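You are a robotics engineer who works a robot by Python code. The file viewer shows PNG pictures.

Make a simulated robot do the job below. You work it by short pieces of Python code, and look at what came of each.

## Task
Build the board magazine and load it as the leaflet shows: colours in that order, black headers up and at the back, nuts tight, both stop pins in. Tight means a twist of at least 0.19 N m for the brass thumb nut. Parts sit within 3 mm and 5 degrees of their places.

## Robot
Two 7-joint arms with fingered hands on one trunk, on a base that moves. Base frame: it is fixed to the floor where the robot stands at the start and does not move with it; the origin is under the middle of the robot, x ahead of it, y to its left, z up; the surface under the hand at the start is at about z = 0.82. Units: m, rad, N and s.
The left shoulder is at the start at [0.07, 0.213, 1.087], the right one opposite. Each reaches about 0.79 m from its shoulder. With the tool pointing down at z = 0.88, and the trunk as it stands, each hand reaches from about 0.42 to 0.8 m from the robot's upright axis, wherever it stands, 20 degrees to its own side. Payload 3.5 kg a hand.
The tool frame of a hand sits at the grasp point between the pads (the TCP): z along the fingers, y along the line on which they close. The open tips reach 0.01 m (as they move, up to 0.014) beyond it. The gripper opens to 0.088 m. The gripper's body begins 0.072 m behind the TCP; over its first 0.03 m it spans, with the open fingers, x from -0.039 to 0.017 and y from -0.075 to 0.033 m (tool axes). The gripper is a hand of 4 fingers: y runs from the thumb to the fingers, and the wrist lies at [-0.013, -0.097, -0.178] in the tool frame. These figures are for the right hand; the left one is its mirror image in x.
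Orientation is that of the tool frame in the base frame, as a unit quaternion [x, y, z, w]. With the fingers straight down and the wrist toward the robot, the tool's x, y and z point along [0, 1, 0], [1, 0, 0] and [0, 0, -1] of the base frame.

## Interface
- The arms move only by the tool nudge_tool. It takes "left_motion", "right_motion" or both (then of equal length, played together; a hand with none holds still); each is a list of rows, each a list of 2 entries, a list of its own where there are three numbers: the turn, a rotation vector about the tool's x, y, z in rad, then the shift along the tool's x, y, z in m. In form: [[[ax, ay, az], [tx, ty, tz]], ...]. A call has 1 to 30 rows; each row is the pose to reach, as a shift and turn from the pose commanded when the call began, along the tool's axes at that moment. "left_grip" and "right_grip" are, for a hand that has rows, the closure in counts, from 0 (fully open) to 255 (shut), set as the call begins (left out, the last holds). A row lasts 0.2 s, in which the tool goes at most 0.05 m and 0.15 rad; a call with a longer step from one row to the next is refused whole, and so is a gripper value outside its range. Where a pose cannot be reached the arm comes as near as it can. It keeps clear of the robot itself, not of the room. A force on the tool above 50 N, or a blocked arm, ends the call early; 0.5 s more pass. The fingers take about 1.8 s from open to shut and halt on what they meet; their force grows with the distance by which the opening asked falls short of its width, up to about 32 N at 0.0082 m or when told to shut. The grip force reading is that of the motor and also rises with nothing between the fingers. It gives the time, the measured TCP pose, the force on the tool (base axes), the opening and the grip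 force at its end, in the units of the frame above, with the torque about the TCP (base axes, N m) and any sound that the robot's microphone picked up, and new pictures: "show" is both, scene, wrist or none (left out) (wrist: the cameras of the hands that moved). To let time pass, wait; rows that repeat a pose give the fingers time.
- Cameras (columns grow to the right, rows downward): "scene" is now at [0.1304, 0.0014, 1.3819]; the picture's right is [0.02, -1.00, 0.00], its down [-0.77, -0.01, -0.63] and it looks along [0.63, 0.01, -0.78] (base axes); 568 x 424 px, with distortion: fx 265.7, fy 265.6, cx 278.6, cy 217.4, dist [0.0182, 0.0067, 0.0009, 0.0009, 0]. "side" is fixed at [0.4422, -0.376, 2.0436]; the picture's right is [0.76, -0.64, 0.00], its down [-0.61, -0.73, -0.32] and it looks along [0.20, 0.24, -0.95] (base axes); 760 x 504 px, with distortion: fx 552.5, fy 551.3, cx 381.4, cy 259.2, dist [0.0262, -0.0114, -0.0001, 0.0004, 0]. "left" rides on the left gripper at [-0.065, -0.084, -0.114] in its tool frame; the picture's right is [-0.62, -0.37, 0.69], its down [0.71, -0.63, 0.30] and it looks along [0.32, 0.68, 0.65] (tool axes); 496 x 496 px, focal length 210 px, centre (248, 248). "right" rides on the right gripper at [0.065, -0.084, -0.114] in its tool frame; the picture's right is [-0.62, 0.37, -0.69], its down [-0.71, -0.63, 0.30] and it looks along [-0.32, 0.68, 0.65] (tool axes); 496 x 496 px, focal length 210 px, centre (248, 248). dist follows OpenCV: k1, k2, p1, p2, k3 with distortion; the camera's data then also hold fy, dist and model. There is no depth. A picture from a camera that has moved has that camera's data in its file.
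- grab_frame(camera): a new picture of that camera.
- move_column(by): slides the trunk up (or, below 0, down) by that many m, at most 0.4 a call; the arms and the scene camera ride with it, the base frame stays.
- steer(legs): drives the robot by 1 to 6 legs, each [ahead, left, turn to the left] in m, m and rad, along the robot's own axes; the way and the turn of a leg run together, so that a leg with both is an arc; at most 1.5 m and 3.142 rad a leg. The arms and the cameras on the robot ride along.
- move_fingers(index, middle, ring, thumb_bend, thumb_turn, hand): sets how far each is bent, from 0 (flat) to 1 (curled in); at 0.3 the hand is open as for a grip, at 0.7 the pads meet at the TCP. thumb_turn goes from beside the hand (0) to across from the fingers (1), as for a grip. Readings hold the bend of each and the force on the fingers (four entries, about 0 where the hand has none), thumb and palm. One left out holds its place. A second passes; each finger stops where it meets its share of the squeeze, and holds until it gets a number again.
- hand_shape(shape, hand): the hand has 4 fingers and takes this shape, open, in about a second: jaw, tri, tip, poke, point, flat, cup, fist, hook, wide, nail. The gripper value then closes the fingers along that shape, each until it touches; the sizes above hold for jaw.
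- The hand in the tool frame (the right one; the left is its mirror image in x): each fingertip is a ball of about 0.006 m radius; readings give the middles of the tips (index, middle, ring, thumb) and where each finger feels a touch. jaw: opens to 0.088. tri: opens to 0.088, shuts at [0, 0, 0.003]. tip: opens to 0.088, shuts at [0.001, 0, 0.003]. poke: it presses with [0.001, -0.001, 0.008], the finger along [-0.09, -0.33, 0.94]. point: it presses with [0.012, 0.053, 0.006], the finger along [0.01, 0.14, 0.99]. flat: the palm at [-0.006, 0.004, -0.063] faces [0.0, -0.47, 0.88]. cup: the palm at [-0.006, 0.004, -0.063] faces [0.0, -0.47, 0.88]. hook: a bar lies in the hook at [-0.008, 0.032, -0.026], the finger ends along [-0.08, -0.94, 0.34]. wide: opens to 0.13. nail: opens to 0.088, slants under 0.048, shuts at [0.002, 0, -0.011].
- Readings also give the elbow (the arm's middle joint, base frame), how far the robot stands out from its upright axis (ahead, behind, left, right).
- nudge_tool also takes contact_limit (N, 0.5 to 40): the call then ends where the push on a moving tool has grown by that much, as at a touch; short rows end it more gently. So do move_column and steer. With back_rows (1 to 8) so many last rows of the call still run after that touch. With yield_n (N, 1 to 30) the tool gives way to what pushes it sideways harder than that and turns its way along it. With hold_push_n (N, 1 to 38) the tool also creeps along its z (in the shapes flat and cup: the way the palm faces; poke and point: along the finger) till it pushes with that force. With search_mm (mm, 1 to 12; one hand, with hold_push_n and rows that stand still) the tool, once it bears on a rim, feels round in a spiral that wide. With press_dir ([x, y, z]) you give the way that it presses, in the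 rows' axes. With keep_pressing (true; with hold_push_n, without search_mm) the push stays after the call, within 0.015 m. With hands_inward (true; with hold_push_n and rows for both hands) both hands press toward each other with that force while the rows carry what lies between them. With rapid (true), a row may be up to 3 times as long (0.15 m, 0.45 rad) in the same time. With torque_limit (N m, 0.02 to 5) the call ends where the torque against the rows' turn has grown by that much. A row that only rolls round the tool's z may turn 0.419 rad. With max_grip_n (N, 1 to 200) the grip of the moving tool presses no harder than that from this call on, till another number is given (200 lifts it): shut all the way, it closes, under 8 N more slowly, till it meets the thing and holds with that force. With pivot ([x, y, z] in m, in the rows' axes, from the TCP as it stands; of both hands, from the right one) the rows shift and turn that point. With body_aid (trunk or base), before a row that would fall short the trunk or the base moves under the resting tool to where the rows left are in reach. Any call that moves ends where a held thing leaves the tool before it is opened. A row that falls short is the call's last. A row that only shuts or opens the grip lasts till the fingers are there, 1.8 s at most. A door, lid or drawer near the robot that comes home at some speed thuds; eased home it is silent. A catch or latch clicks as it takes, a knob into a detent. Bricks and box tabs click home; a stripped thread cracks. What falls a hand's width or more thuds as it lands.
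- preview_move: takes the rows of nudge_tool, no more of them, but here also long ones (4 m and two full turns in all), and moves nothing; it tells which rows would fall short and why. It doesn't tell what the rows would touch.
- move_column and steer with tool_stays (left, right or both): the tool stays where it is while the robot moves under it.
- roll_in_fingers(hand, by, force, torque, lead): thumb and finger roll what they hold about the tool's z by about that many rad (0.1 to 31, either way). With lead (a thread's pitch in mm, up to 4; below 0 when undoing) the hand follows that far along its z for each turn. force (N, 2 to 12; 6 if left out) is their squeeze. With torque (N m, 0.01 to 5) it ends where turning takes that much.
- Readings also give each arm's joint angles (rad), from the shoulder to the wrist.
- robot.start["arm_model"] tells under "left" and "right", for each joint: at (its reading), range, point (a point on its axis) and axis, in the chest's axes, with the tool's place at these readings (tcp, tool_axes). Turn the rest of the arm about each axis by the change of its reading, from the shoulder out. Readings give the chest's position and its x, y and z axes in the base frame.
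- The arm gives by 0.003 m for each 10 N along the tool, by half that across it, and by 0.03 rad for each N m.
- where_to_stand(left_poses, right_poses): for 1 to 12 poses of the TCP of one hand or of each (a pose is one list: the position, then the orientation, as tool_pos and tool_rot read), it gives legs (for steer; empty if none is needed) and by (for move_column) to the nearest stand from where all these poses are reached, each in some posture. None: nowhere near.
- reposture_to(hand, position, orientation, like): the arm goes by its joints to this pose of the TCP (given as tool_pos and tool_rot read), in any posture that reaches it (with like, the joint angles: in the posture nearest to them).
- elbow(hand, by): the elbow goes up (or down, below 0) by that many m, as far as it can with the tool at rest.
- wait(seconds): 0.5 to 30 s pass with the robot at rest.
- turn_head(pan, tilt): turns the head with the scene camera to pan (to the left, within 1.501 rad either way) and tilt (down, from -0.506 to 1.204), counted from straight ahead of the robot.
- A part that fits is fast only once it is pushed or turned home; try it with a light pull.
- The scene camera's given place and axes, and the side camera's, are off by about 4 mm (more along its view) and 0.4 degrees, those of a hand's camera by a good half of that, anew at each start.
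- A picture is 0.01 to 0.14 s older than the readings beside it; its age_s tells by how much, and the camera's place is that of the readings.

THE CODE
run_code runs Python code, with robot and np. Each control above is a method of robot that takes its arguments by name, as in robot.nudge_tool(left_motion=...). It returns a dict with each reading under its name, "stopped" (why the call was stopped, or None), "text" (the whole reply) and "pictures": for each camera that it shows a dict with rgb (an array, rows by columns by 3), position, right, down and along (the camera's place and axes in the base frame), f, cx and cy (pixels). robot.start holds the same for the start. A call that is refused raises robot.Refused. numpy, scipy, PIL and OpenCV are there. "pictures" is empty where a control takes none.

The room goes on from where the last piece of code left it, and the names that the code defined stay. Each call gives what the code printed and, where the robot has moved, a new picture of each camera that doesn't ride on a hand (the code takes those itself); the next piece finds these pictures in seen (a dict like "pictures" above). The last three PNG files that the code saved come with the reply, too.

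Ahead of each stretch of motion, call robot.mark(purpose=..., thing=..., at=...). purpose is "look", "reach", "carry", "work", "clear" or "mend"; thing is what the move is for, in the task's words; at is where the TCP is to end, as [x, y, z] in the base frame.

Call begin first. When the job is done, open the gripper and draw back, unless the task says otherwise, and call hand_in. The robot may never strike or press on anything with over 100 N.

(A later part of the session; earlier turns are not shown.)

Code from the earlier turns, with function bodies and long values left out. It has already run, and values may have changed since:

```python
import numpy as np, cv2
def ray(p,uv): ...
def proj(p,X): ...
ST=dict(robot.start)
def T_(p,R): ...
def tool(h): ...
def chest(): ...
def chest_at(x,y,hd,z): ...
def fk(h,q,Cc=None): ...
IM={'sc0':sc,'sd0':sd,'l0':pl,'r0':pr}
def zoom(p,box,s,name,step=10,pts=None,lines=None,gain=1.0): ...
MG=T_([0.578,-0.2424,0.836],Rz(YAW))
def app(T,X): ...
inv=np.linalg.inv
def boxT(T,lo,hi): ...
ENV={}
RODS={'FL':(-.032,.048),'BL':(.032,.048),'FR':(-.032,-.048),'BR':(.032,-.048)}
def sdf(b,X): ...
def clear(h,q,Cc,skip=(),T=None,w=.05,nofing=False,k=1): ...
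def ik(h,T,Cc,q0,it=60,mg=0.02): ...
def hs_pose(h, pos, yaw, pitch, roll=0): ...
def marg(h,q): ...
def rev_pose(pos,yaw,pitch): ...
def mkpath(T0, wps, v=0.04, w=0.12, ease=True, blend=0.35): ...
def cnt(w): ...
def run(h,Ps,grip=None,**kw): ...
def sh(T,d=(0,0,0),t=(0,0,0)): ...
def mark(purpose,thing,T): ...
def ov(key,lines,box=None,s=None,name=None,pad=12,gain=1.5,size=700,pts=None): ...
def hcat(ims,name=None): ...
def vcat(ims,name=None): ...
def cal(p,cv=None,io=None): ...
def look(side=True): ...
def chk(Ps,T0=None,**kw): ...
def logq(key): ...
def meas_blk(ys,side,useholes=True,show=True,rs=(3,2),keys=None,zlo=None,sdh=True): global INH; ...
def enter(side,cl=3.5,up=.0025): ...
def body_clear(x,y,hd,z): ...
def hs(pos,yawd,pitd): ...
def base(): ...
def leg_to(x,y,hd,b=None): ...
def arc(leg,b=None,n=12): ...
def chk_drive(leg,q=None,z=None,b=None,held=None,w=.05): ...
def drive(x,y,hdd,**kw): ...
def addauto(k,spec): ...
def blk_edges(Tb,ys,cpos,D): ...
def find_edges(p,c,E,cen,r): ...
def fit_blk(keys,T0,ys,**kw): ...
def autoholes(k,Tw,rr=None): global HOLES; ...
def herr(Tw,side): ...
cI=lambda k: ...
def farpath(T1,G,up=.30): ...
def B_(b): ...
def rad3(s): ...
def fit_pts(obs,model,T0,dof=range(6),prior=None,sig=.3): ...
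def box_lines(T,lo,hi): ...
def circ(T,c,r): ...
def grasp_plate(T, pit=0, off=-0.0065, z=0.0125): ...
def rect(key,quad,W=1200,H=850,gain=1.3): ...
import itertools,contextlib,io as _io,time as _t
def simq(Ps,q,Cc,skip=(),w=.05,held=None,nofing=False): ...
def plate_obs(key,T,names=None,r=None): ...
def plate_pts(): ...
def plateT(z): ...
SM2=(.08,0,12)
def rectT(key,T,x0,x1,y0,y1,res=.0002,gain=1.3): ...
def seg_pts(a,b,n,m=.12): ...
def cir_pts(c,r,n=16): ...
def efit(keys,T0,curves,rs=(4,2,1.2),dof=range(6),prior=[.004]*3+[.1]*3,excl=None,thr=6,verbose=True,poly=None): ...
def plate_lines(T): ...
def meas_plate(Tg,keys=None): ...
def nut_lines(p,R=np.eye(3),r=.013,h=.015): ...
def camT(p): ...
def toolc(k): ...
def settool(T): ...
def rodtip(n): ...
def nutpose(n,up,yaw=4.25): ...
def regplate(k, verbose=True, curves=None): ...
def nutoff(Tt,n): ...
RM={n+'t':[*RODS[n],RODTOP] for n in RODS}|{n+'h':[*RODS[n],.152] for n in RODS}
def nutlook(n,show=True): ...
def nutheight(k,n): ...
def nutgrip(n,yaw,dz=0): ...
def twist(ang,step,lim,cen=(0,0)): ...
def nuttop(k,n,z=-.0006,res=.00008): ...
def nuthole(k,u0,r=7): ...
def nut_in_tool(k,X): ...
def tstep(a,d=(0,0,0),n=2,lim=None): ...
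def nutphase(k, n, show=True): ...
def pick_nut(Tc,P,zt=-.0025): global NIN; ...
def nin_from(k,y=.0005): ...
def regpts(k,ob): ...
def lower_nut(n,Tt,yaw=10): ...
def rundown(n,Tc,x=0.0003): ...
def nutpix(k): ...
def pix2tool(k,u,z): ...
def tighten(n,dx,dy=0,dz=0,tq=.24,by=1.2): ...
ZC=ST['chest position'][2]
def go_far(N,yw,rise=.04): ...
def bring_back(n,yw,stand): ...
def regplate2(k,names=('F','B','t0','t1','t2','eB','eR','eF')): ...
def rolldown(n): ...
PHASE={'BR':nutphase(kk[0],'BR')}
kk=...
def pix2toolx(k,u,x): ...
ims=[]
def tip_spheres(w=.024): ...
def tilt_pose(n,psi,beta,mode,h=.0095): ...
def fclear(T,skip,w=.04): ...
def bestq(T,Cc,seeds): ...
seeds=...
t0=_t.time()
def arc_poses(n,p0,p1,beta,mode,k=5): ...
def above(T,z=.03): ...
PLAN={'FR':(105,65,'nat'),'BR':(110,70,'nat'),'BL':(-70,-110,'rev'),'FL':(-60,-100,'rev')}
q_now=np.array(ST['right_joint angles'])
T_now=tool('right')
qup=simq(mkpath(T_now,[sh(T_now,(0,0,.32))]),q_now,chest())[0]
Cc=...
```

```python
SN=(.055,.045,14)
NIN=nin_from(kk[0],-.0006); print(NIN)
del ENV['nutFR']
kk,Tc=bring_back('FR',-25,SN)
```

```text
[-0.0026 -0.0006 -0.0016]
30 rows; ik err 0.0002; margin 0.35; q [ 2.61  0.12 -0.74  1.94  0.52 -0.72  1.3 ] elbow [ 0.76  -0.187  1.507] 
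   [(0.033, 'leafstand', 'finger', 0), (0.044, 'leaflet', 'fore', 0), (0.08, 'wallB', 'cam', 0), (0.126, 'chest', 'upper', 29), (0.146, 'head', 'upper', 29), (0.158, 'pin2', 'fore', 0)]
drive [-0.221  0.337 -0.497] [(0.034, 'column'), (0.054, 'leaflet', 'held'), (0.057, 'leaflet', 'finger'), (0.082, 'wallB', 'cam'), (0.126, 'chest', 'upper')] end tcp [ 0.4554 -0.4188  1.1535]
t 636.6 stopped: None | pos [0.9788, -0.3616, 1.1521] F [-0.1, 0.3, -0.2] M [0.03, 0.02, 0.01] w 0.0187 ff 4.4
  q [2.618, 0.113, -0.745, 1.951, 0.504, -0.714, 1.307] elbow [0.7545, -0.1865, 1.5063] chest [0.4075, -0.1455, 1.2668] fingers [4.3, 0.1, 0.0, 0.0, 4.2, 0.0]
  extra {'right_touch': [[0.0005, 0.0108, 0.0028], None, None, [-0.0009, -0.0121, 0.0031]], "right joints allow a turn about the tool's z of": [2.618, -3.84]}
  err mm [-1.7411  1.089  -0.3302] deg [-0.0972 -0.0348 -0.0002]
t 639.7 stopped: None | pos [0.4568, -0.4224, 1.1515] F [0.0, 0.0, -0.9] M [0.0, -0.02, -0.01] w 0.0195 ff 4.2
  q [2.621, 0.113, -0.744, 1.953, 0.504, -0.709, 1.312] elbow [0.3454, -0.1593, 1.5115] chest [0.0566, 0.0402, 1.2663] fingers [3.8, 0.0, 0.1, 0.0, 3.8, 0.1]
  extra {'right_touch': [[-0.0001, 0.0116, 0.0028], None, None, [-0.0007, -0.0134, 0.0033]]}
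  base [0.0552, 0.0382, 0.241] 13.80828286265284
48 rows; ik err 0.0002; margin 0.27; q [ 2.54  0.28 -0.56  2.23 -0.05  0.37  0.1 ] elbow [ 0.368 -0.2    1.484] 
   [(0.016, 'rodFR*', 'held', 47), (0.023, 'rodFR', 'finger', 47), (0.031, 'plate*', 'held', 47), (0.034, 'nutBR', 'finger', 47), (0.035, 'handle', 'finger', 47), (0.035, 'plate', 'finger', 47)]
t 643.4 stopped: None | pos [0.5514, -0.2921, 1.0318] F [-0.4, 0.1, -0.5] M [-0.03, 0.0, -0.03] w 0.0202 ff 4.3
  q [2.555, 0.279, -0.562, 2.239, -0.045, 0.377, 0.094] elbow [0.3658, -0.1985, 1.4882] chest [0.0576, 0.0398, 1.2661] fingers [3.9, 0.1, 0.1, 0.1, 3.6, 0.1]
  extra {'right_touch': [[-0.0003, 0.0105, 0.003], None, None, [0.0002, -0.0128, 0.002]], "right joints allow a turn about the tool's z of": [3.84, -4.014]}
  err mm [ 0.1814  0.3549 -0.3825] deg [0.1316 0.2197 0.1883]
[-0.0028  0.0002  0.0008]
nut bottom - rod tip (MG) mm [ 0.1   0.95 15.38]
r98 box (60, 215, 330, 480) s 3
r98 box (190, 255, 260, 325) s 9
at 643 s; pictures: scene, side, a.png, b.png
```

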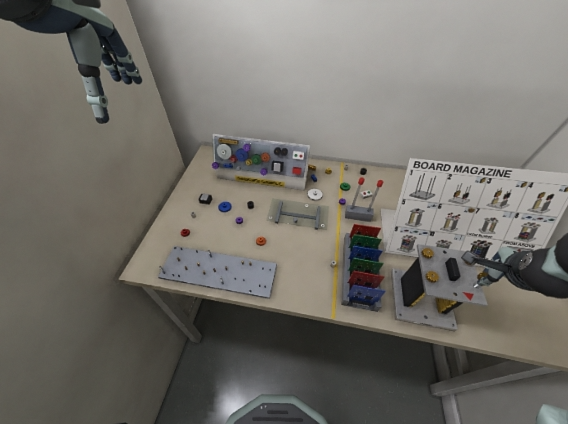

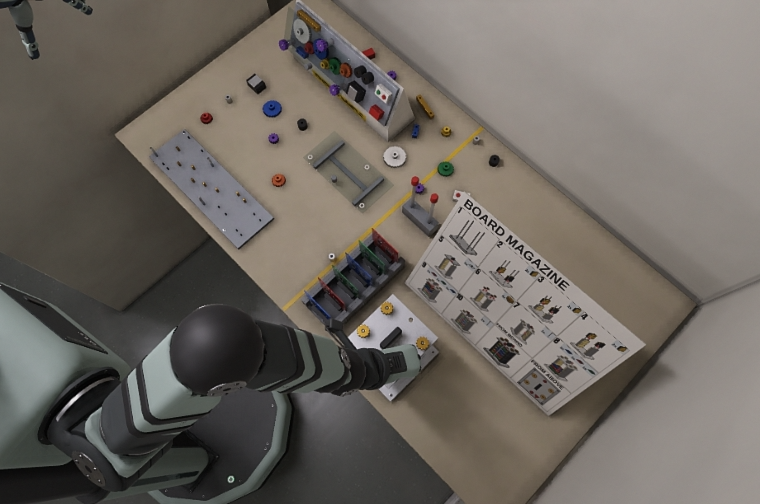

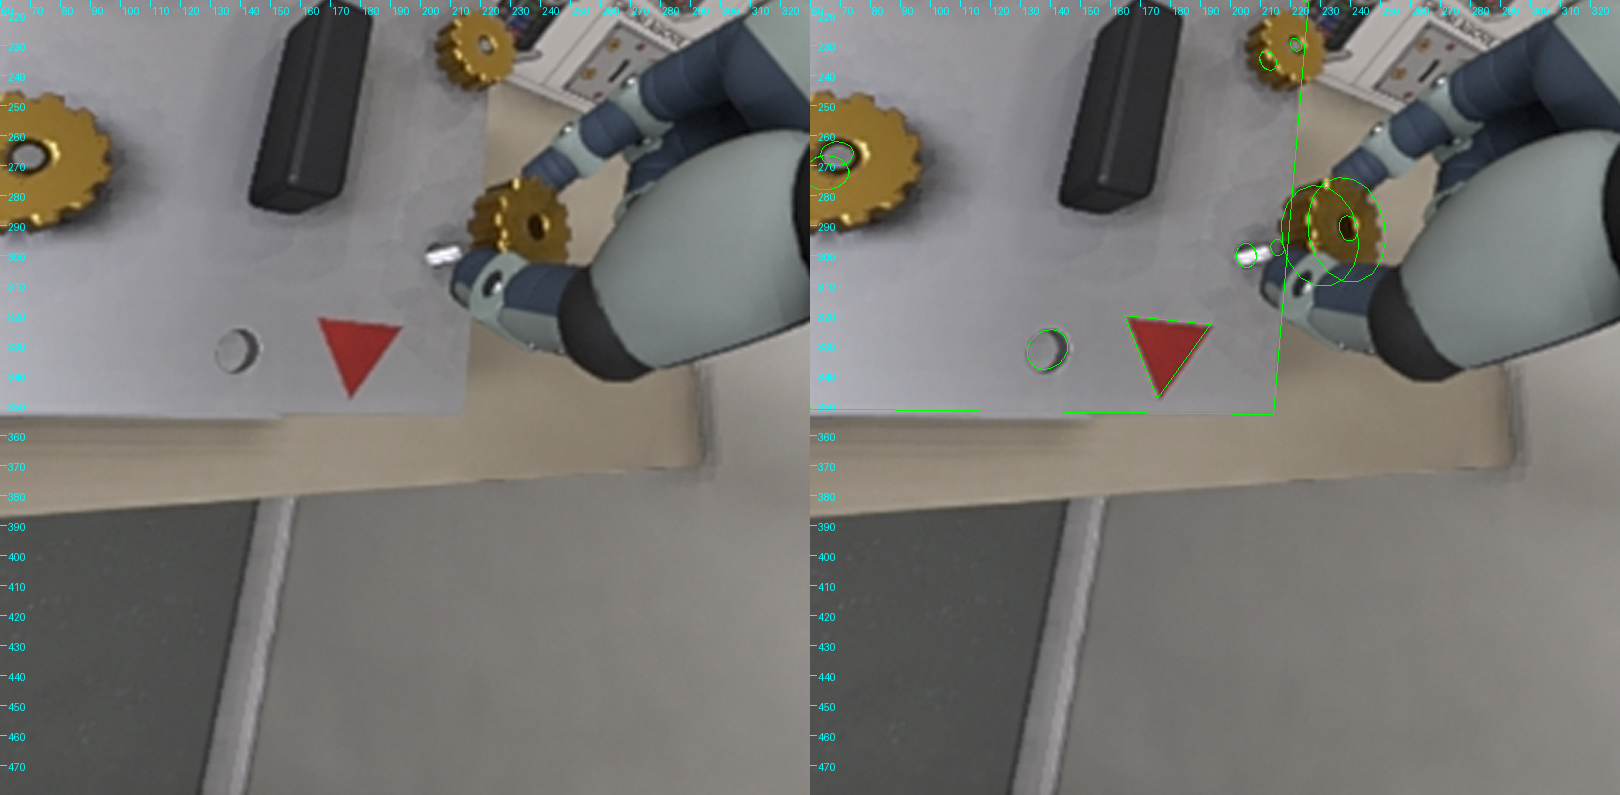

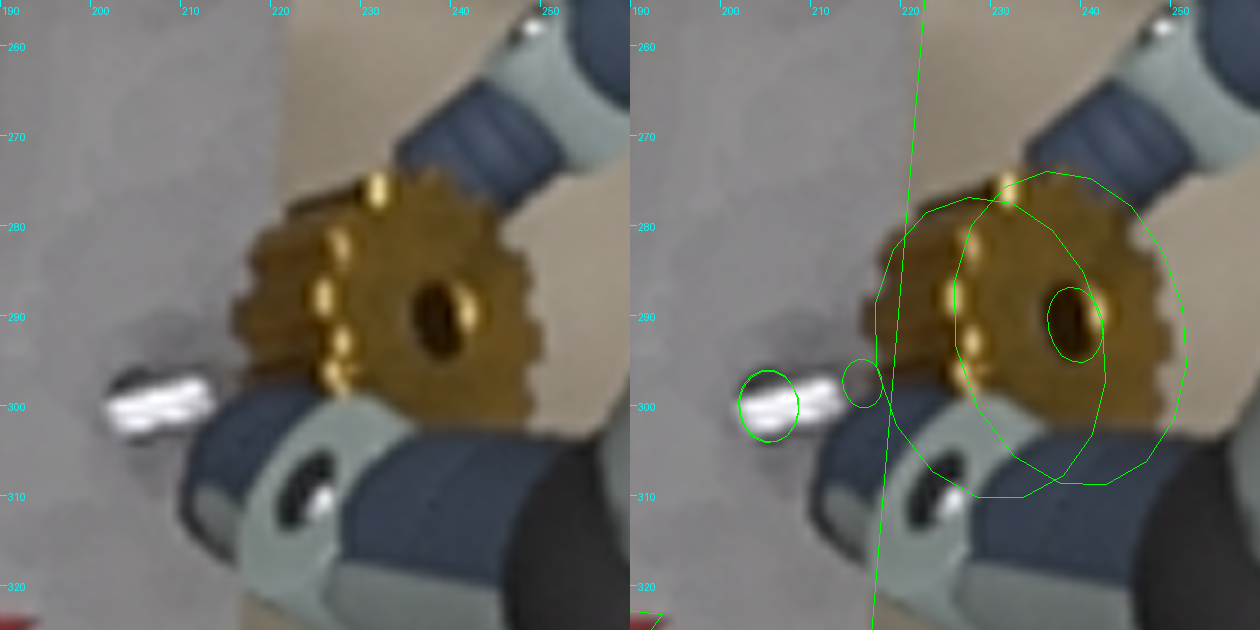

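```python
Tt=regpts(kk[0],{'FRh':(205.2,300),'F':(139.2,331.5),'BRn':(221.7,229.6),'FLn':(69.7,267),'T0':(177,348),'T1':(165.5,320.5),'T2':(194.5,323.7)})
print(nin_from(kk[0],-.001)); NIN=np.array([-.001,-.001,-.001]); nutoff(Tt,'FR')
settool(Tt); H=nutpose('FR',0,-25)
run('right',[sh(H,(0,0,z)) for z in(.011,.007,.004,.002,0,-.002,-.004,-.006,-.008,-.010,-.0115,-.013)],contact_limit=2.2)
kk,Tc=nutlook('FR'); nutheight(kk[0],'FR'); print(app(inv(Tc),rodtip('FR')))
```

```text
res px {'r98FRh': (0.7, 0.2), 'r98F': (0.7, 0.3), 'r98BRn': (0.2, 0.5), 'r98FLn': (-0.2, -0.1), 'r98T0': (-0.7, -0.2), 'r98T1': (-0.1, -0.2), 'r98T2': (-0.3, -0.3)} sd [0.46 0.51 0.51 2.78 2.79 2.46]
pos mm [-0.23 -0.21  0.28] rot deg [0.01 0.03 0.12]
[-0.0018 -0.001  -0.0009]
nut bottom - rod tip (MG) mm [ 0.54  2.8  14.47]
t 645.7 stopped: stopped in row 9 (right hand): the force on the tool changed by as much as was asked; the commanded pose now lies on the row's line, as far along as the tool got | pos [0.5519, -0.2952, 1.0144] F [0.5, -0.3, 1.3] M [0.01, -0.02, 0.0] w 0.0177 ff 5.9
  q [2.499, 0.316, -0.552, 2.225, -0.052, 0.438, 0.086] elbow [0.3774, -0.2099, 1.4751] chest [0.0572, 0.0395, 1.2661] fingers [5.3, 0.0, 0.0, 0.0, 5.2, 0.0]
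  extra {'right_touch': [[-0.0002, 0.0109, 0.004], None, None, [-0.0004, -0.0132, 0.0033]], "right joints allow a turn about the tool's z of": [3.84, -4.014], 'stopped in row 9 (right hand)': "the force on the tool changed by as much as was asked; the commanded pose now lies on the row's line, as far along as the tool got"}
  err mm [ 0.9756 -1.1677 10.6   ] deg [-0.1667 -0.3778  0.1883]
hole px [239.39 291.59] expected [237.38 290.29]
nut bottom - rod tip (MG) mm [-0.08 -2.23 -2.17]
r99 box (190, 250, 270, 330) s 9
nut top over rod tip mm -3.1 (miss 3.5 px)
[ 0.001  -0.002   0.0113]
at 646 s; pictures: scene, side, a.png
```

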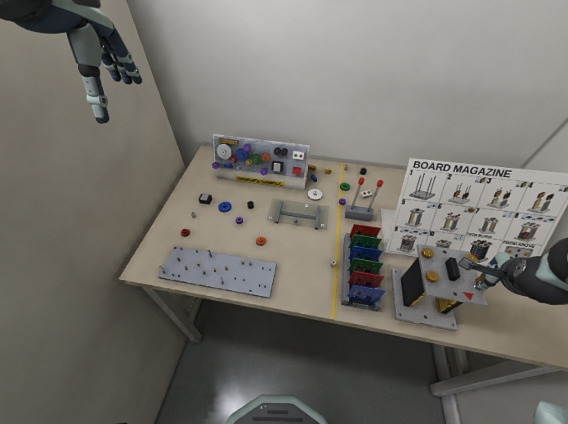

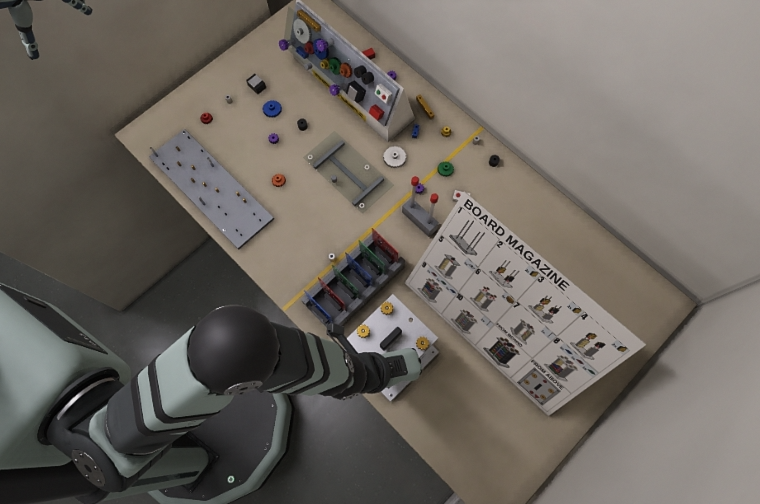

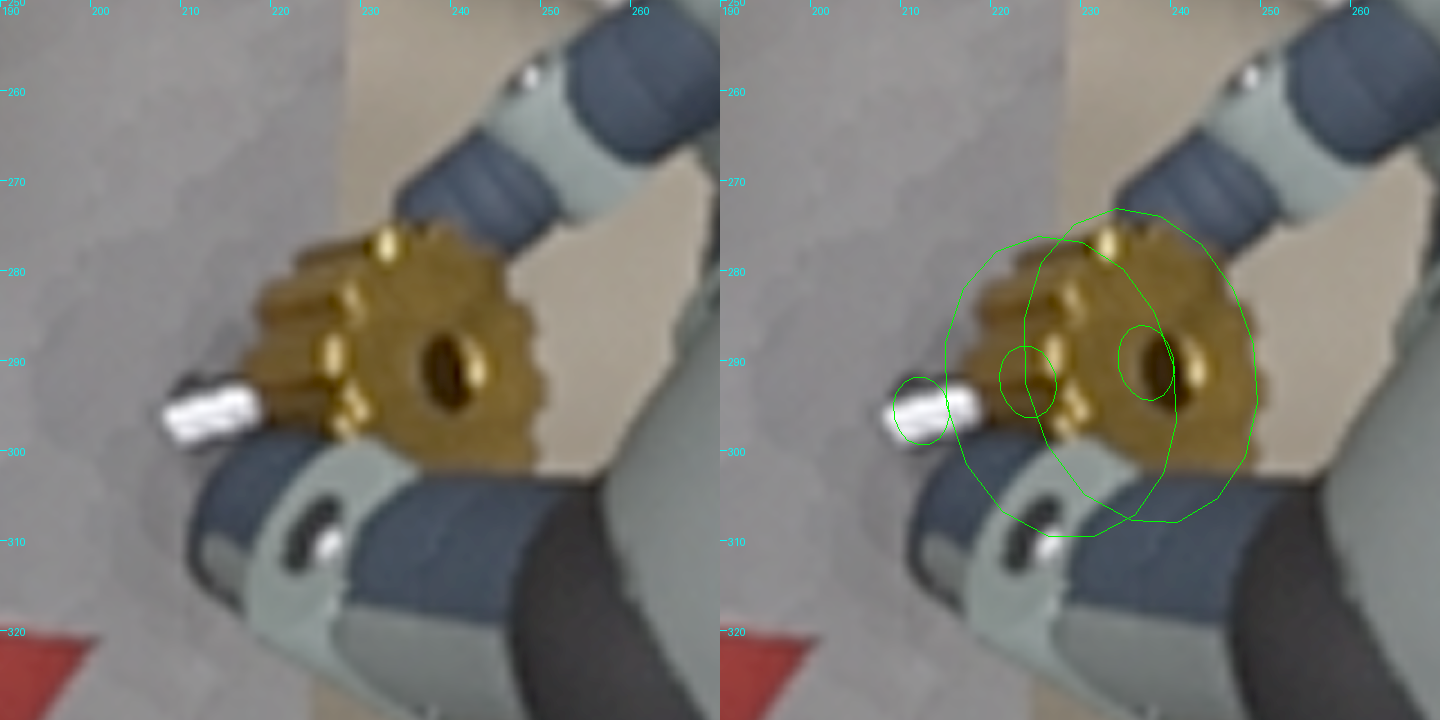

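```python
Tt=regpts(kk[0],{'FRh':(211.5,295.6),'BRn':nuthole(kk[0],proj(cal(IM[kk[0]]),app(MG,RM['BRn']))[0],4.5),'T2':(201.3,321.5)})
print(app(inv(Tt),rodtip('FR')),nin_from(kk[0],-.0012))
settool(Tt); NIN=np.array([-.0016,-.0013,-.002]); H=nutpose('FR',0,-25); print((H[:3,3]-Tt[:3,3])*1000)
mark('mend','brass thumb nut',nutpose('FR',-.011,-25))
run('right',[sh(Tt,(0,0,.0025)),sh(H,(0,0,.002)),sh(H,(0,0,.002))])
kk,Tc=nutlook('FR'); print(app(inv(Tc),rodtip('FR')),nin_from(kk[0],-.0012))
```

```text
res px {'r99FRh': (0.9, 0.4), 'r99BRn': (0.0, 0.0), 'r99T2': (-1.0, -0.5)} sd [0.62 0.72 0.75 2.88 2.87 3.08]
pos mm [-0.44  0.19  0.28] rot deg [-0.01  0.01  0.05]
[ 0.001  -0.0024  0.011 ] [-0.0026 -0.0012 -0.0014]
[0.1224 2.7445 1.4484]
t 646.5 stopped: None | pos [0.5506, -0.2921, 1.018] F [0.0, -0.5, -0.5] M [-0.01, 0.03, 0.0] w 0.0173 ff 4.8
  q [2.51, 0.305, -0.55, 2.227, -0.049, 0.412, 0.093] elbow [0.3766, -0.2078, 1.4774] chest [0.0572, 0.0395, 1.2661] fingers [4.4, 0.0, 0.0, 0.0, 4.4, 0.0]
  extra {'right_touch': [[-0.0001, 0.0104, 0.0038], None, None, [0.0006, -0.0129, 0.0025]], "right joints allow a turn about the tool's z of": [3.84, -4.014]}
  err mm [-0.8498  1.5153  0.2   ] deg [0.0701 0.3162 0.1883]
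hole px [238.6  292.12] expected [238.69 290.9 ]
nut bottom - rod tip (MG) mm [-0.05  0.89  1.84]
r100 box (190, 250, 270, 330) s 9
[-0.0024 -0.0008  0.0143] [-0.0028 -0.0012 -0.0002]
at 647 s; pictures: scene, side, a.png
```

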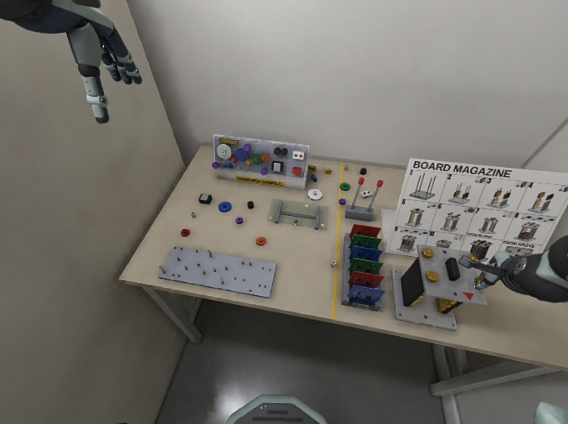

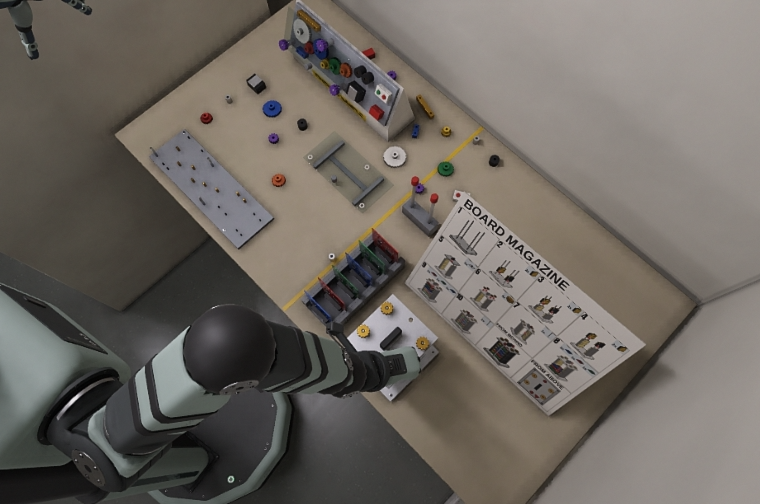

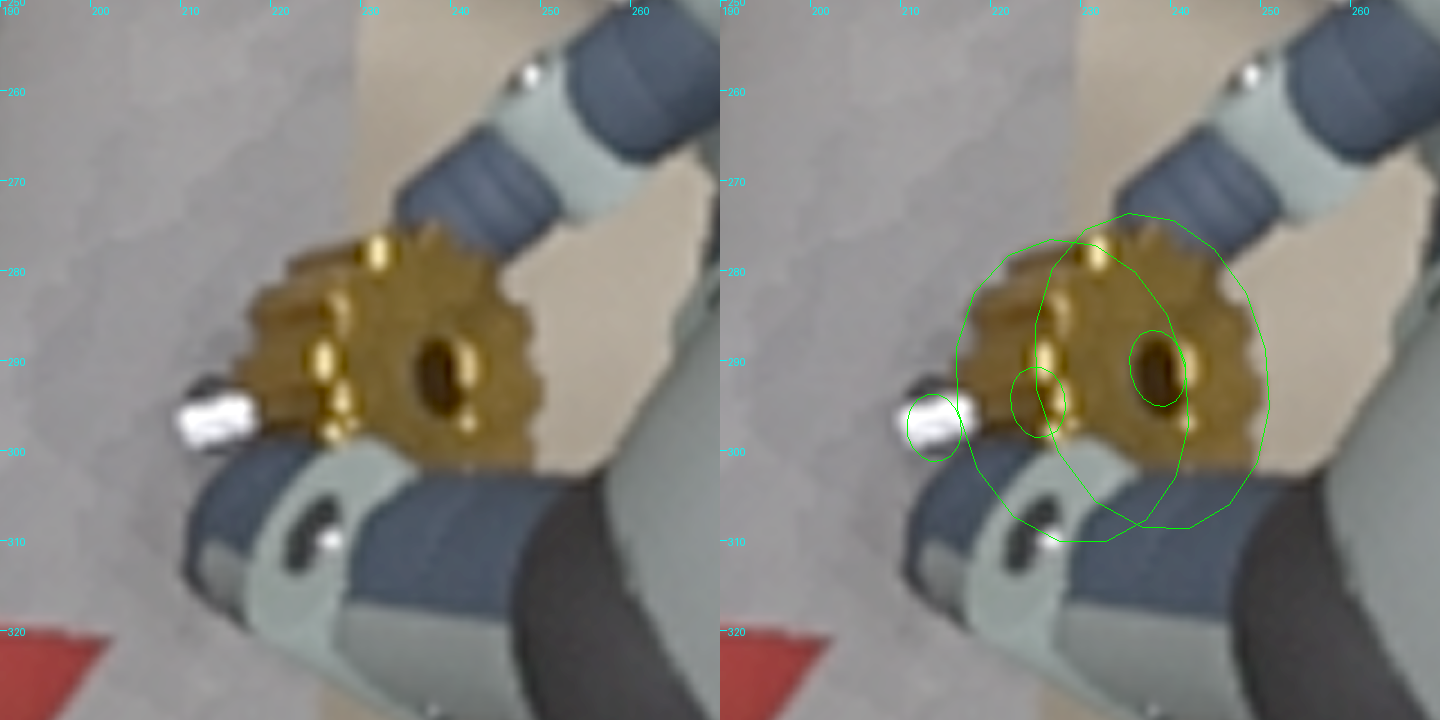

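```python
T0=tool('right'); H=sh(T0,t=(0,.0009,0))
mark('carry','brass thumb nut',sh(H,(0,0,-.012)))
run('right',[sh(H,(0,0,-z)) for z in(0,.0015,.003,.005,.007,.009,.0105,.012,.0135)],contact_limit=2.4)
kk,Tc=nutlook('FR'); nutheight(kk[0],'FR'); print(app(inv(Tc),rodtip('FR')))
```

```text
t 648.6 stopped: None | pos [0.5529, -0.2926, 1.005] F [0.3, 1.7, 1.6] M [-0.02, -0.01, -0.03] w 0.0173 ff 4.6
  q [2.463, 0.325, -0.532, 2.211, -0.049, 0.445, 0.098] elbow [0.3858, -0.2111, 1.4637] chest [0.0574, 0.0394, 1.2661] fingers [5.1, 0.0, 0.0, 0.1, 4.3, 0.0]
  extra {'right_touch': [[-0.0008, 0.0104, 0.0033], None, None, [-0.001, -0.0119, 0.0027]], "right joints allow a turn about the tool's z of": [3.84, -4.014]}
  err mm [ 1.4831 -0.1223  0.505 ] deg [ 0.0615 -0.0963 -0.0968]
hole px [240.1  291.93] expected [238.68 290.91]
nut bottom - rod tip (MG) mm [  0.27   1.09 -11.41]
r101 box (190, 250, 270, 330) s 9
nut top over rod tip mm 3.4 (miss 0.4 px)
[-0.0027 -0.0011  0.0011]
at 649 s; pictures: scene, side, a.png
```

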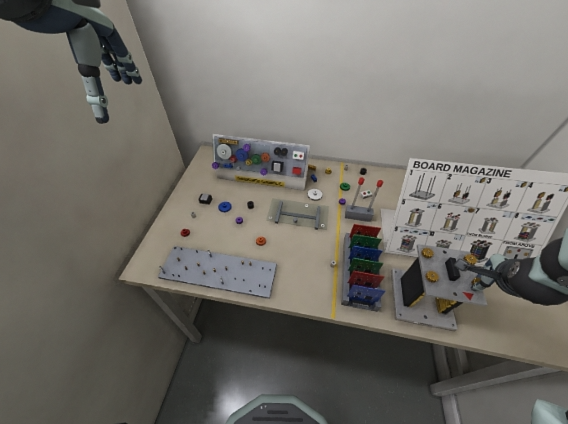

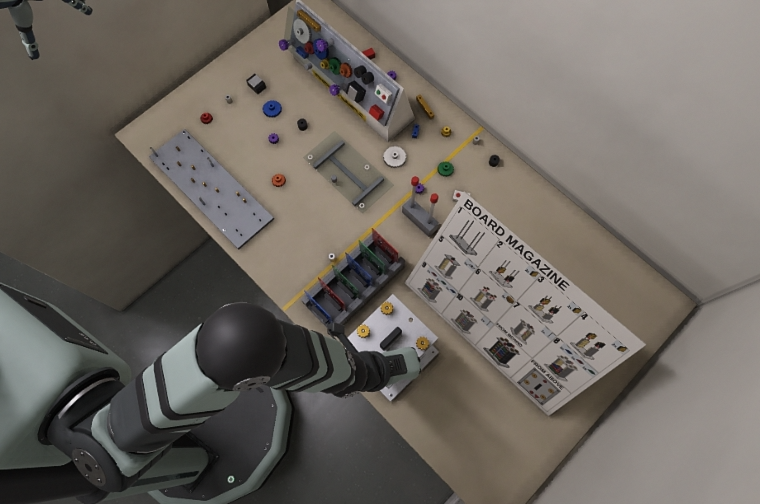

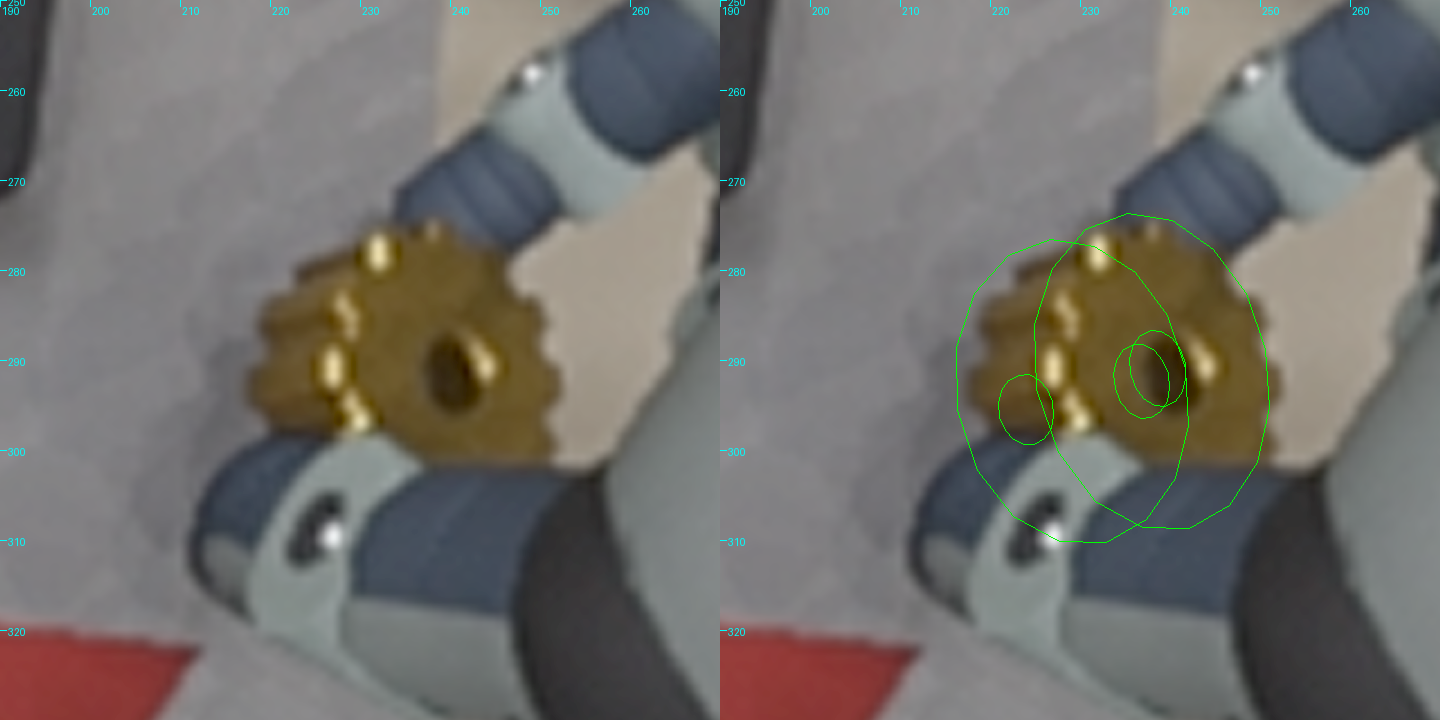

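```python
kk,Tc=rundown('FR',Tc,x=-.0003)
PHASE['FR']=nutphase(kk[0],'FR')
```

```text
t 649.4 stopped: None | pos [0.5498, -0.2946, 1.0039] F [0.4, 0.3, 0.3] M [0.04, -0.02, -0.04] w 0.0213 ff 0.1
  q [2.466, 0.33, -0.541, 2.215, -0.056, 0.449, 0.086] elbow [0.3866, -0.213, 1.4667] chest [0.0577, 0.0395, 1.2661] fingers [0.7, 0.0, 0.1, 0.1, 0.0, 0.1]
  extra {'right_touch': [[-0.0003, 0.013, 0.0037], None, None, None], "right joints allow a turn about the tool's z of": [3.84, -4.014]}
  err mm [ 0.345  -0.4788 -0.4867] deg [0.0308 0.0167 0.0395]
t 702.9 stopped: the twist at the wrist rose to the torque asked for | pos [0.5491, -0.2933, 1.0006] F [-0.1, 0.0, 0.5] M [0.01, 0.0, 0.02] w 0.0267 ff 0.0
  q [2.454, 0.333, -0.536, 2.213, -0.054, 0.457, 0.091] elbow [0.3878, -0.2121, 1.4637] chest [0.0573, 0.0395, 1.2661] fingers [0.0, 0.1, 0.0, 0.0, 0.0, 0.1]
  extra {'left_mean force': [0.1, -0.02, 0.03], 'right_mean force': [-0.91, -0.31, 0.18], 'fingers rolled': 19.635, 'strokes': 26}
[[0.0006, 0.0206, 0.0036], [-0.0077, -0.0027, -0.0433], [-0.0207, -0.0053, -0.0491], [0.0008, -0.0202, 0.0033]]
yaw -24.93308470174679 rod in tool [ 0.0007  0.0009 -0.0021]
r102 box (195, 250, 275, 330) s 7
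nut seen off by mm [-0.85 -0.34  0.  ]
r102 ribs, phase deg [(12, np.float64(9.9), np.float64(146.0)), (13, np.float64(4.2), np.float64(135.3))]
at 703 s; pictures: scene, side, a.png
```

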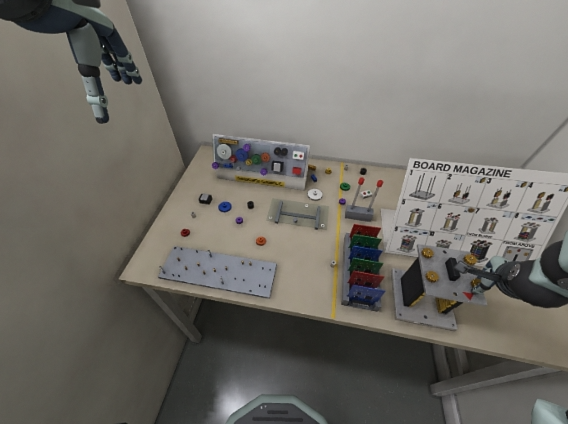

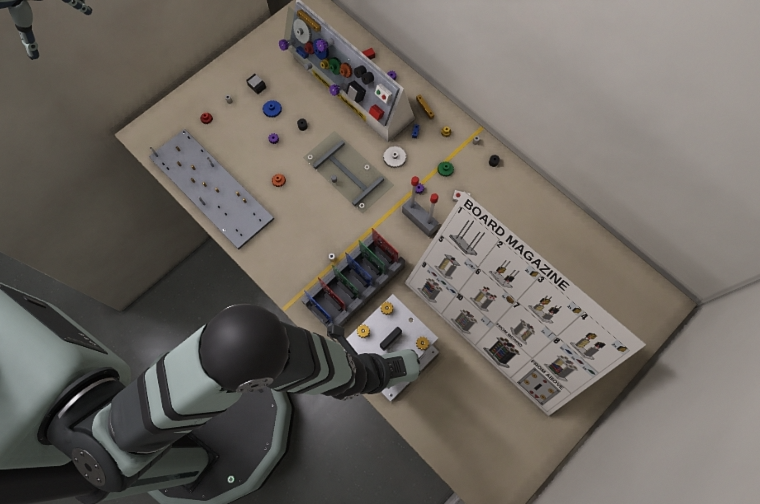

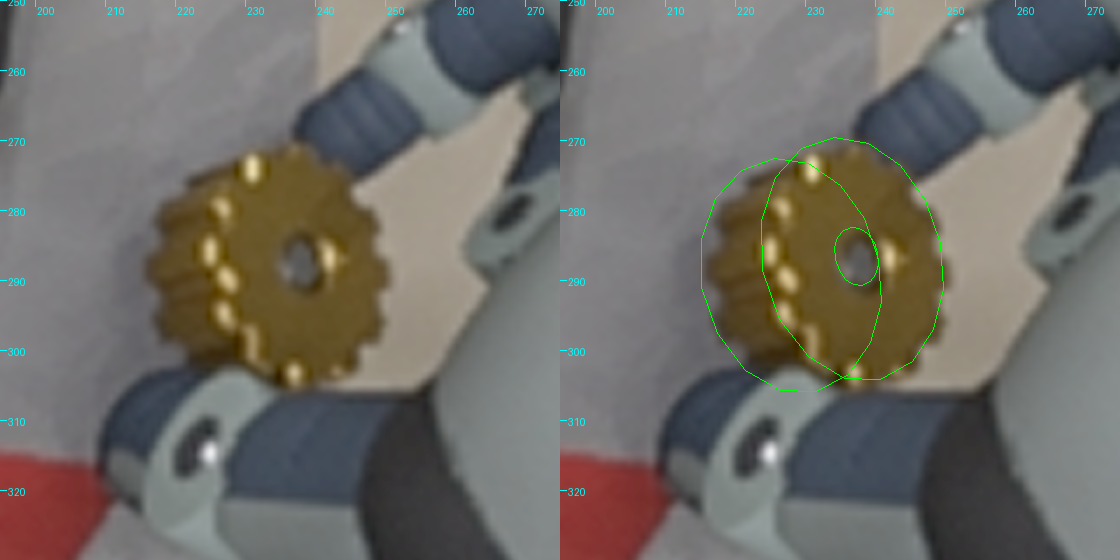

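```python
ENV['nutFR']=boxT(MG,[-.032-.0125,-.048-.0125,.152],[-.032+.0125,-.048+.0125,.167])
settool(Tc); A0=tilt_pose('FR',108,60,'nat',h=.0105)
Ps=mkpath(tool('right'),[above(tool('right'),.012),above(A0,.012),above(A0,.003)],v=.008,w=.12)
chk(Ps,w=.042,skip=('plate','nutFR','rodFR','stackR'),nofing=True); print(min(fclear(T,('nutFR',),.042) for T in Ps),fclear(A0,('nutFR',),.024),[fclear(tilt_pose('FR',p,60,'nat',h=.0105),('nutFR',),.024) for p in(80,60,50)])
mark('reach','brass thumb nut',A0)
run('right',Ps,grip=cnt(.042))
kk=look(); Tc=toolc(kk[0]); C=app(MG,[*RODS['FR'],.152+.0105]); print('nut centre in tool',app(inv(Tc),C))
ov(kk[0],nut_lines(rodtip('FR')-[0,0,.0006],r=.0125,h=.01)+plate_lines(plateT(.144)),box=(170,220,330,360),s=5,name='a.png')
```

```text
42 rows; ik err 0.0002; margin 0.30; q [ 2.13  1.5   0.18  1.28 -0.41 -1.07 -0.57] elbow [ 0.281 -0.427  1.256] 
   [(0.046, 'nutBR', 'hand', 40), (0.051, 'handle', 'hand', 0), (0.057, 'rodBR', 'hand', 41), (0.078, 'nutFL', 'hand', 0), (0.087, 'rodFL', 'hand', 0), (0.13, 'nutBL', 'hand', 25)]
(0.013, 'nutBR') (0.014, 'plate') [(0.015, 'plate'), (0.014, 'plate'), (0.01, 'plate')]
t 706.2 stopped: None | pos [0.5515, -0.2993, 1.0014] F [0.1, 0.1, 1.0] M [-0.02, 0.01, 0.03] w 0.0395 ff 0.1
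  q [2.173, 1.513, 0.159, 1.286, -0.358, -1.072, -0.604] elbow [0.2773, -0.4276, 1.2545] chest [0.0572, 0.0384, 1.266] fingers [0.0, 0.1, 0.0, 0.0, 0.0, 0.1]
  extra {"right joints allow a turn about the tool's z of": [0.0, 0.0]}
  err mm [ 1.289  -2.8897 -1.4817] deg [ 0.0485 -0.1238 -0.0438]
nut centre in tool [-0.0012 -0.0014  0.0049]
r103 box (170, 220, 330, 360) s 5
at 706 s; pictures: scene, side, a.png
```

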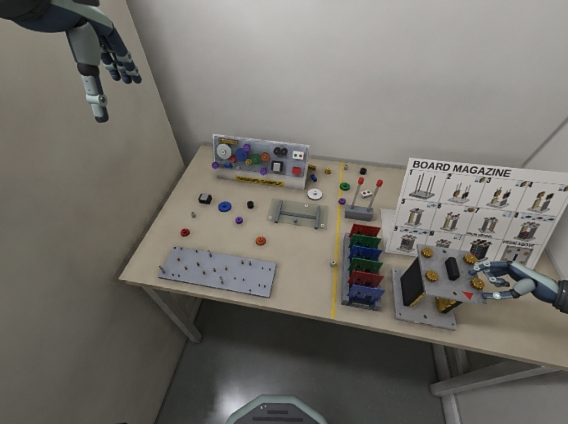

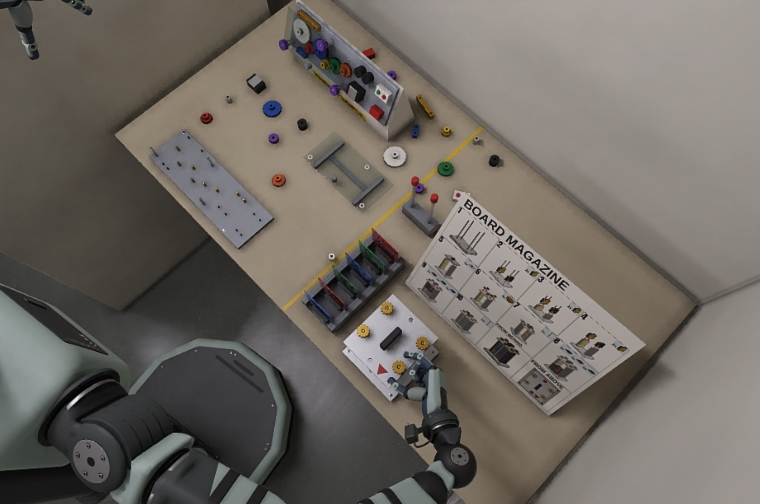

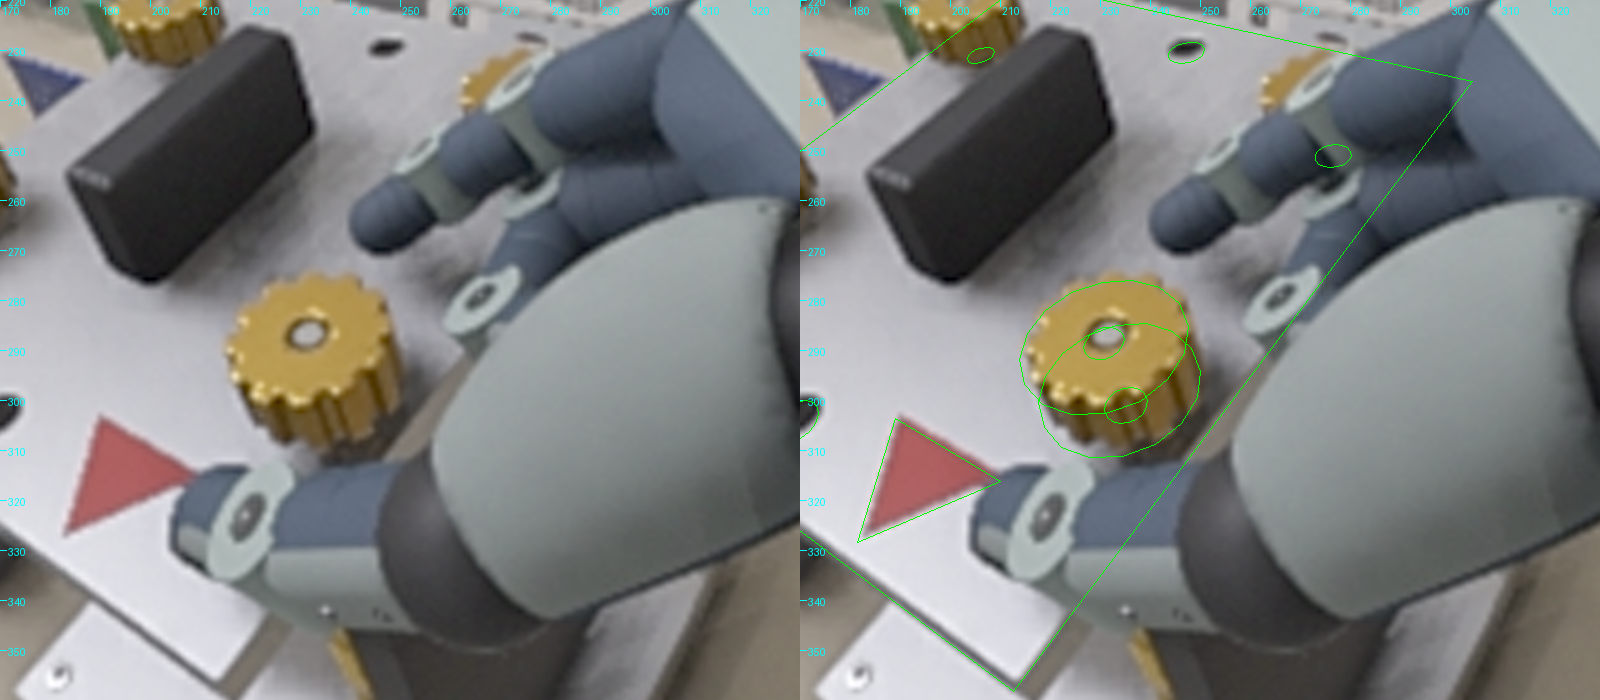

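```python
Tt=regpts(kk[0],{'FRn':(231.3,286.6),'B':(247,229.4),'T0':(182.7,327.3),'T1':(190,303)})
settool(Tt); A0=tilt_pose('FR',108,60,'nat',h=.0095); print((A0[:3,3]-Tt[:3,3])*1000)
run('right',mkpath(Tt,[A0],v=.002)+[A0],grip=cnt(.032))
kk=look(); Tc=toolc(kk[0]); C=app(MG,[*RODS['FR'],.152+.0095]); print('nut centre in tool',app(inv(Tc),C),ST['right_fingertips'])
_,P=nut_in_tool(kk[0],rodtip('FR')-[0,0,.0006]); print(app(inv(Tc),P-[0,0,.005]))
ft=np.array(ST['right_fingertips'])
L=nut_lines(P,r=.0125,h=.01)+[app(Tc,[p]*2)+[[0,0,0],[0,0,.0002]] for p in ft[[0,3]]]
vcat([ov(kk[0],L,box=(195,245,285,335),s=6),ov(kk[1],L[:1]+[circ(T_(app(Tc,p),np.eye(3)),(0,0,0),.006) for p in ft[[0,3]]],size=540,pad=10)],'a.png')
```

```text
res px {'r103FRn': (0.2, 0.6), 'r103B': (0.3, 0.3), 'r103T0': (-0.3, -0.2), 'r103T1': (-0.2, -0.5)} sd [0.62 0.75 0.71 2.91 2.95 4.62]
pos mm [1.05 0.04 0.51] rot deg [-0.04 -0.06  0.22]
[-0.7377  1.242  -2.8307]
t 707.5 stopped: None | pos [0.5501, -0.2953, 0.9992] F [-0.2, 0.3, 0.0] M [-0.02, 0.02, -0.04] w 0.0333 ff 0.1
  q [2.086, 1.511, 0.246, 1.285, -0.354, -1.073, -0.611] elbow [0.2801, -0.4273, 1.2529] chest [0.0572, 0.0383, 1.266] fingers [0.0, 0.1, 0.1, 0.1, 0.0, 0.0]
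  extra {"right joints allow a turn about the tool's z of": [0.0, 0.0]}
  err mm [-0.111   1.1103  0.3183] deg [ 0.0053 -0.0406  0.3015]
nut centre in tool [-0.0002  0.0008  0.0018] [[0.0002, 0.0219, 0.0039], [-0.0068, -0.0031, -0.0394], [-0.0209, -0.006, -0.0458], [-0.0002, -0.0227, 0.0028]]
nut seen off by mm [-1.3  -0.81  0.  ]
[-0.0004 -0.0007  0.0015]
r104 box (195, 245, 285, 335) s 6
sd104 box (378, 343, 416, 390) s 11
at 707 s; pictures: scene, side, a.png
```

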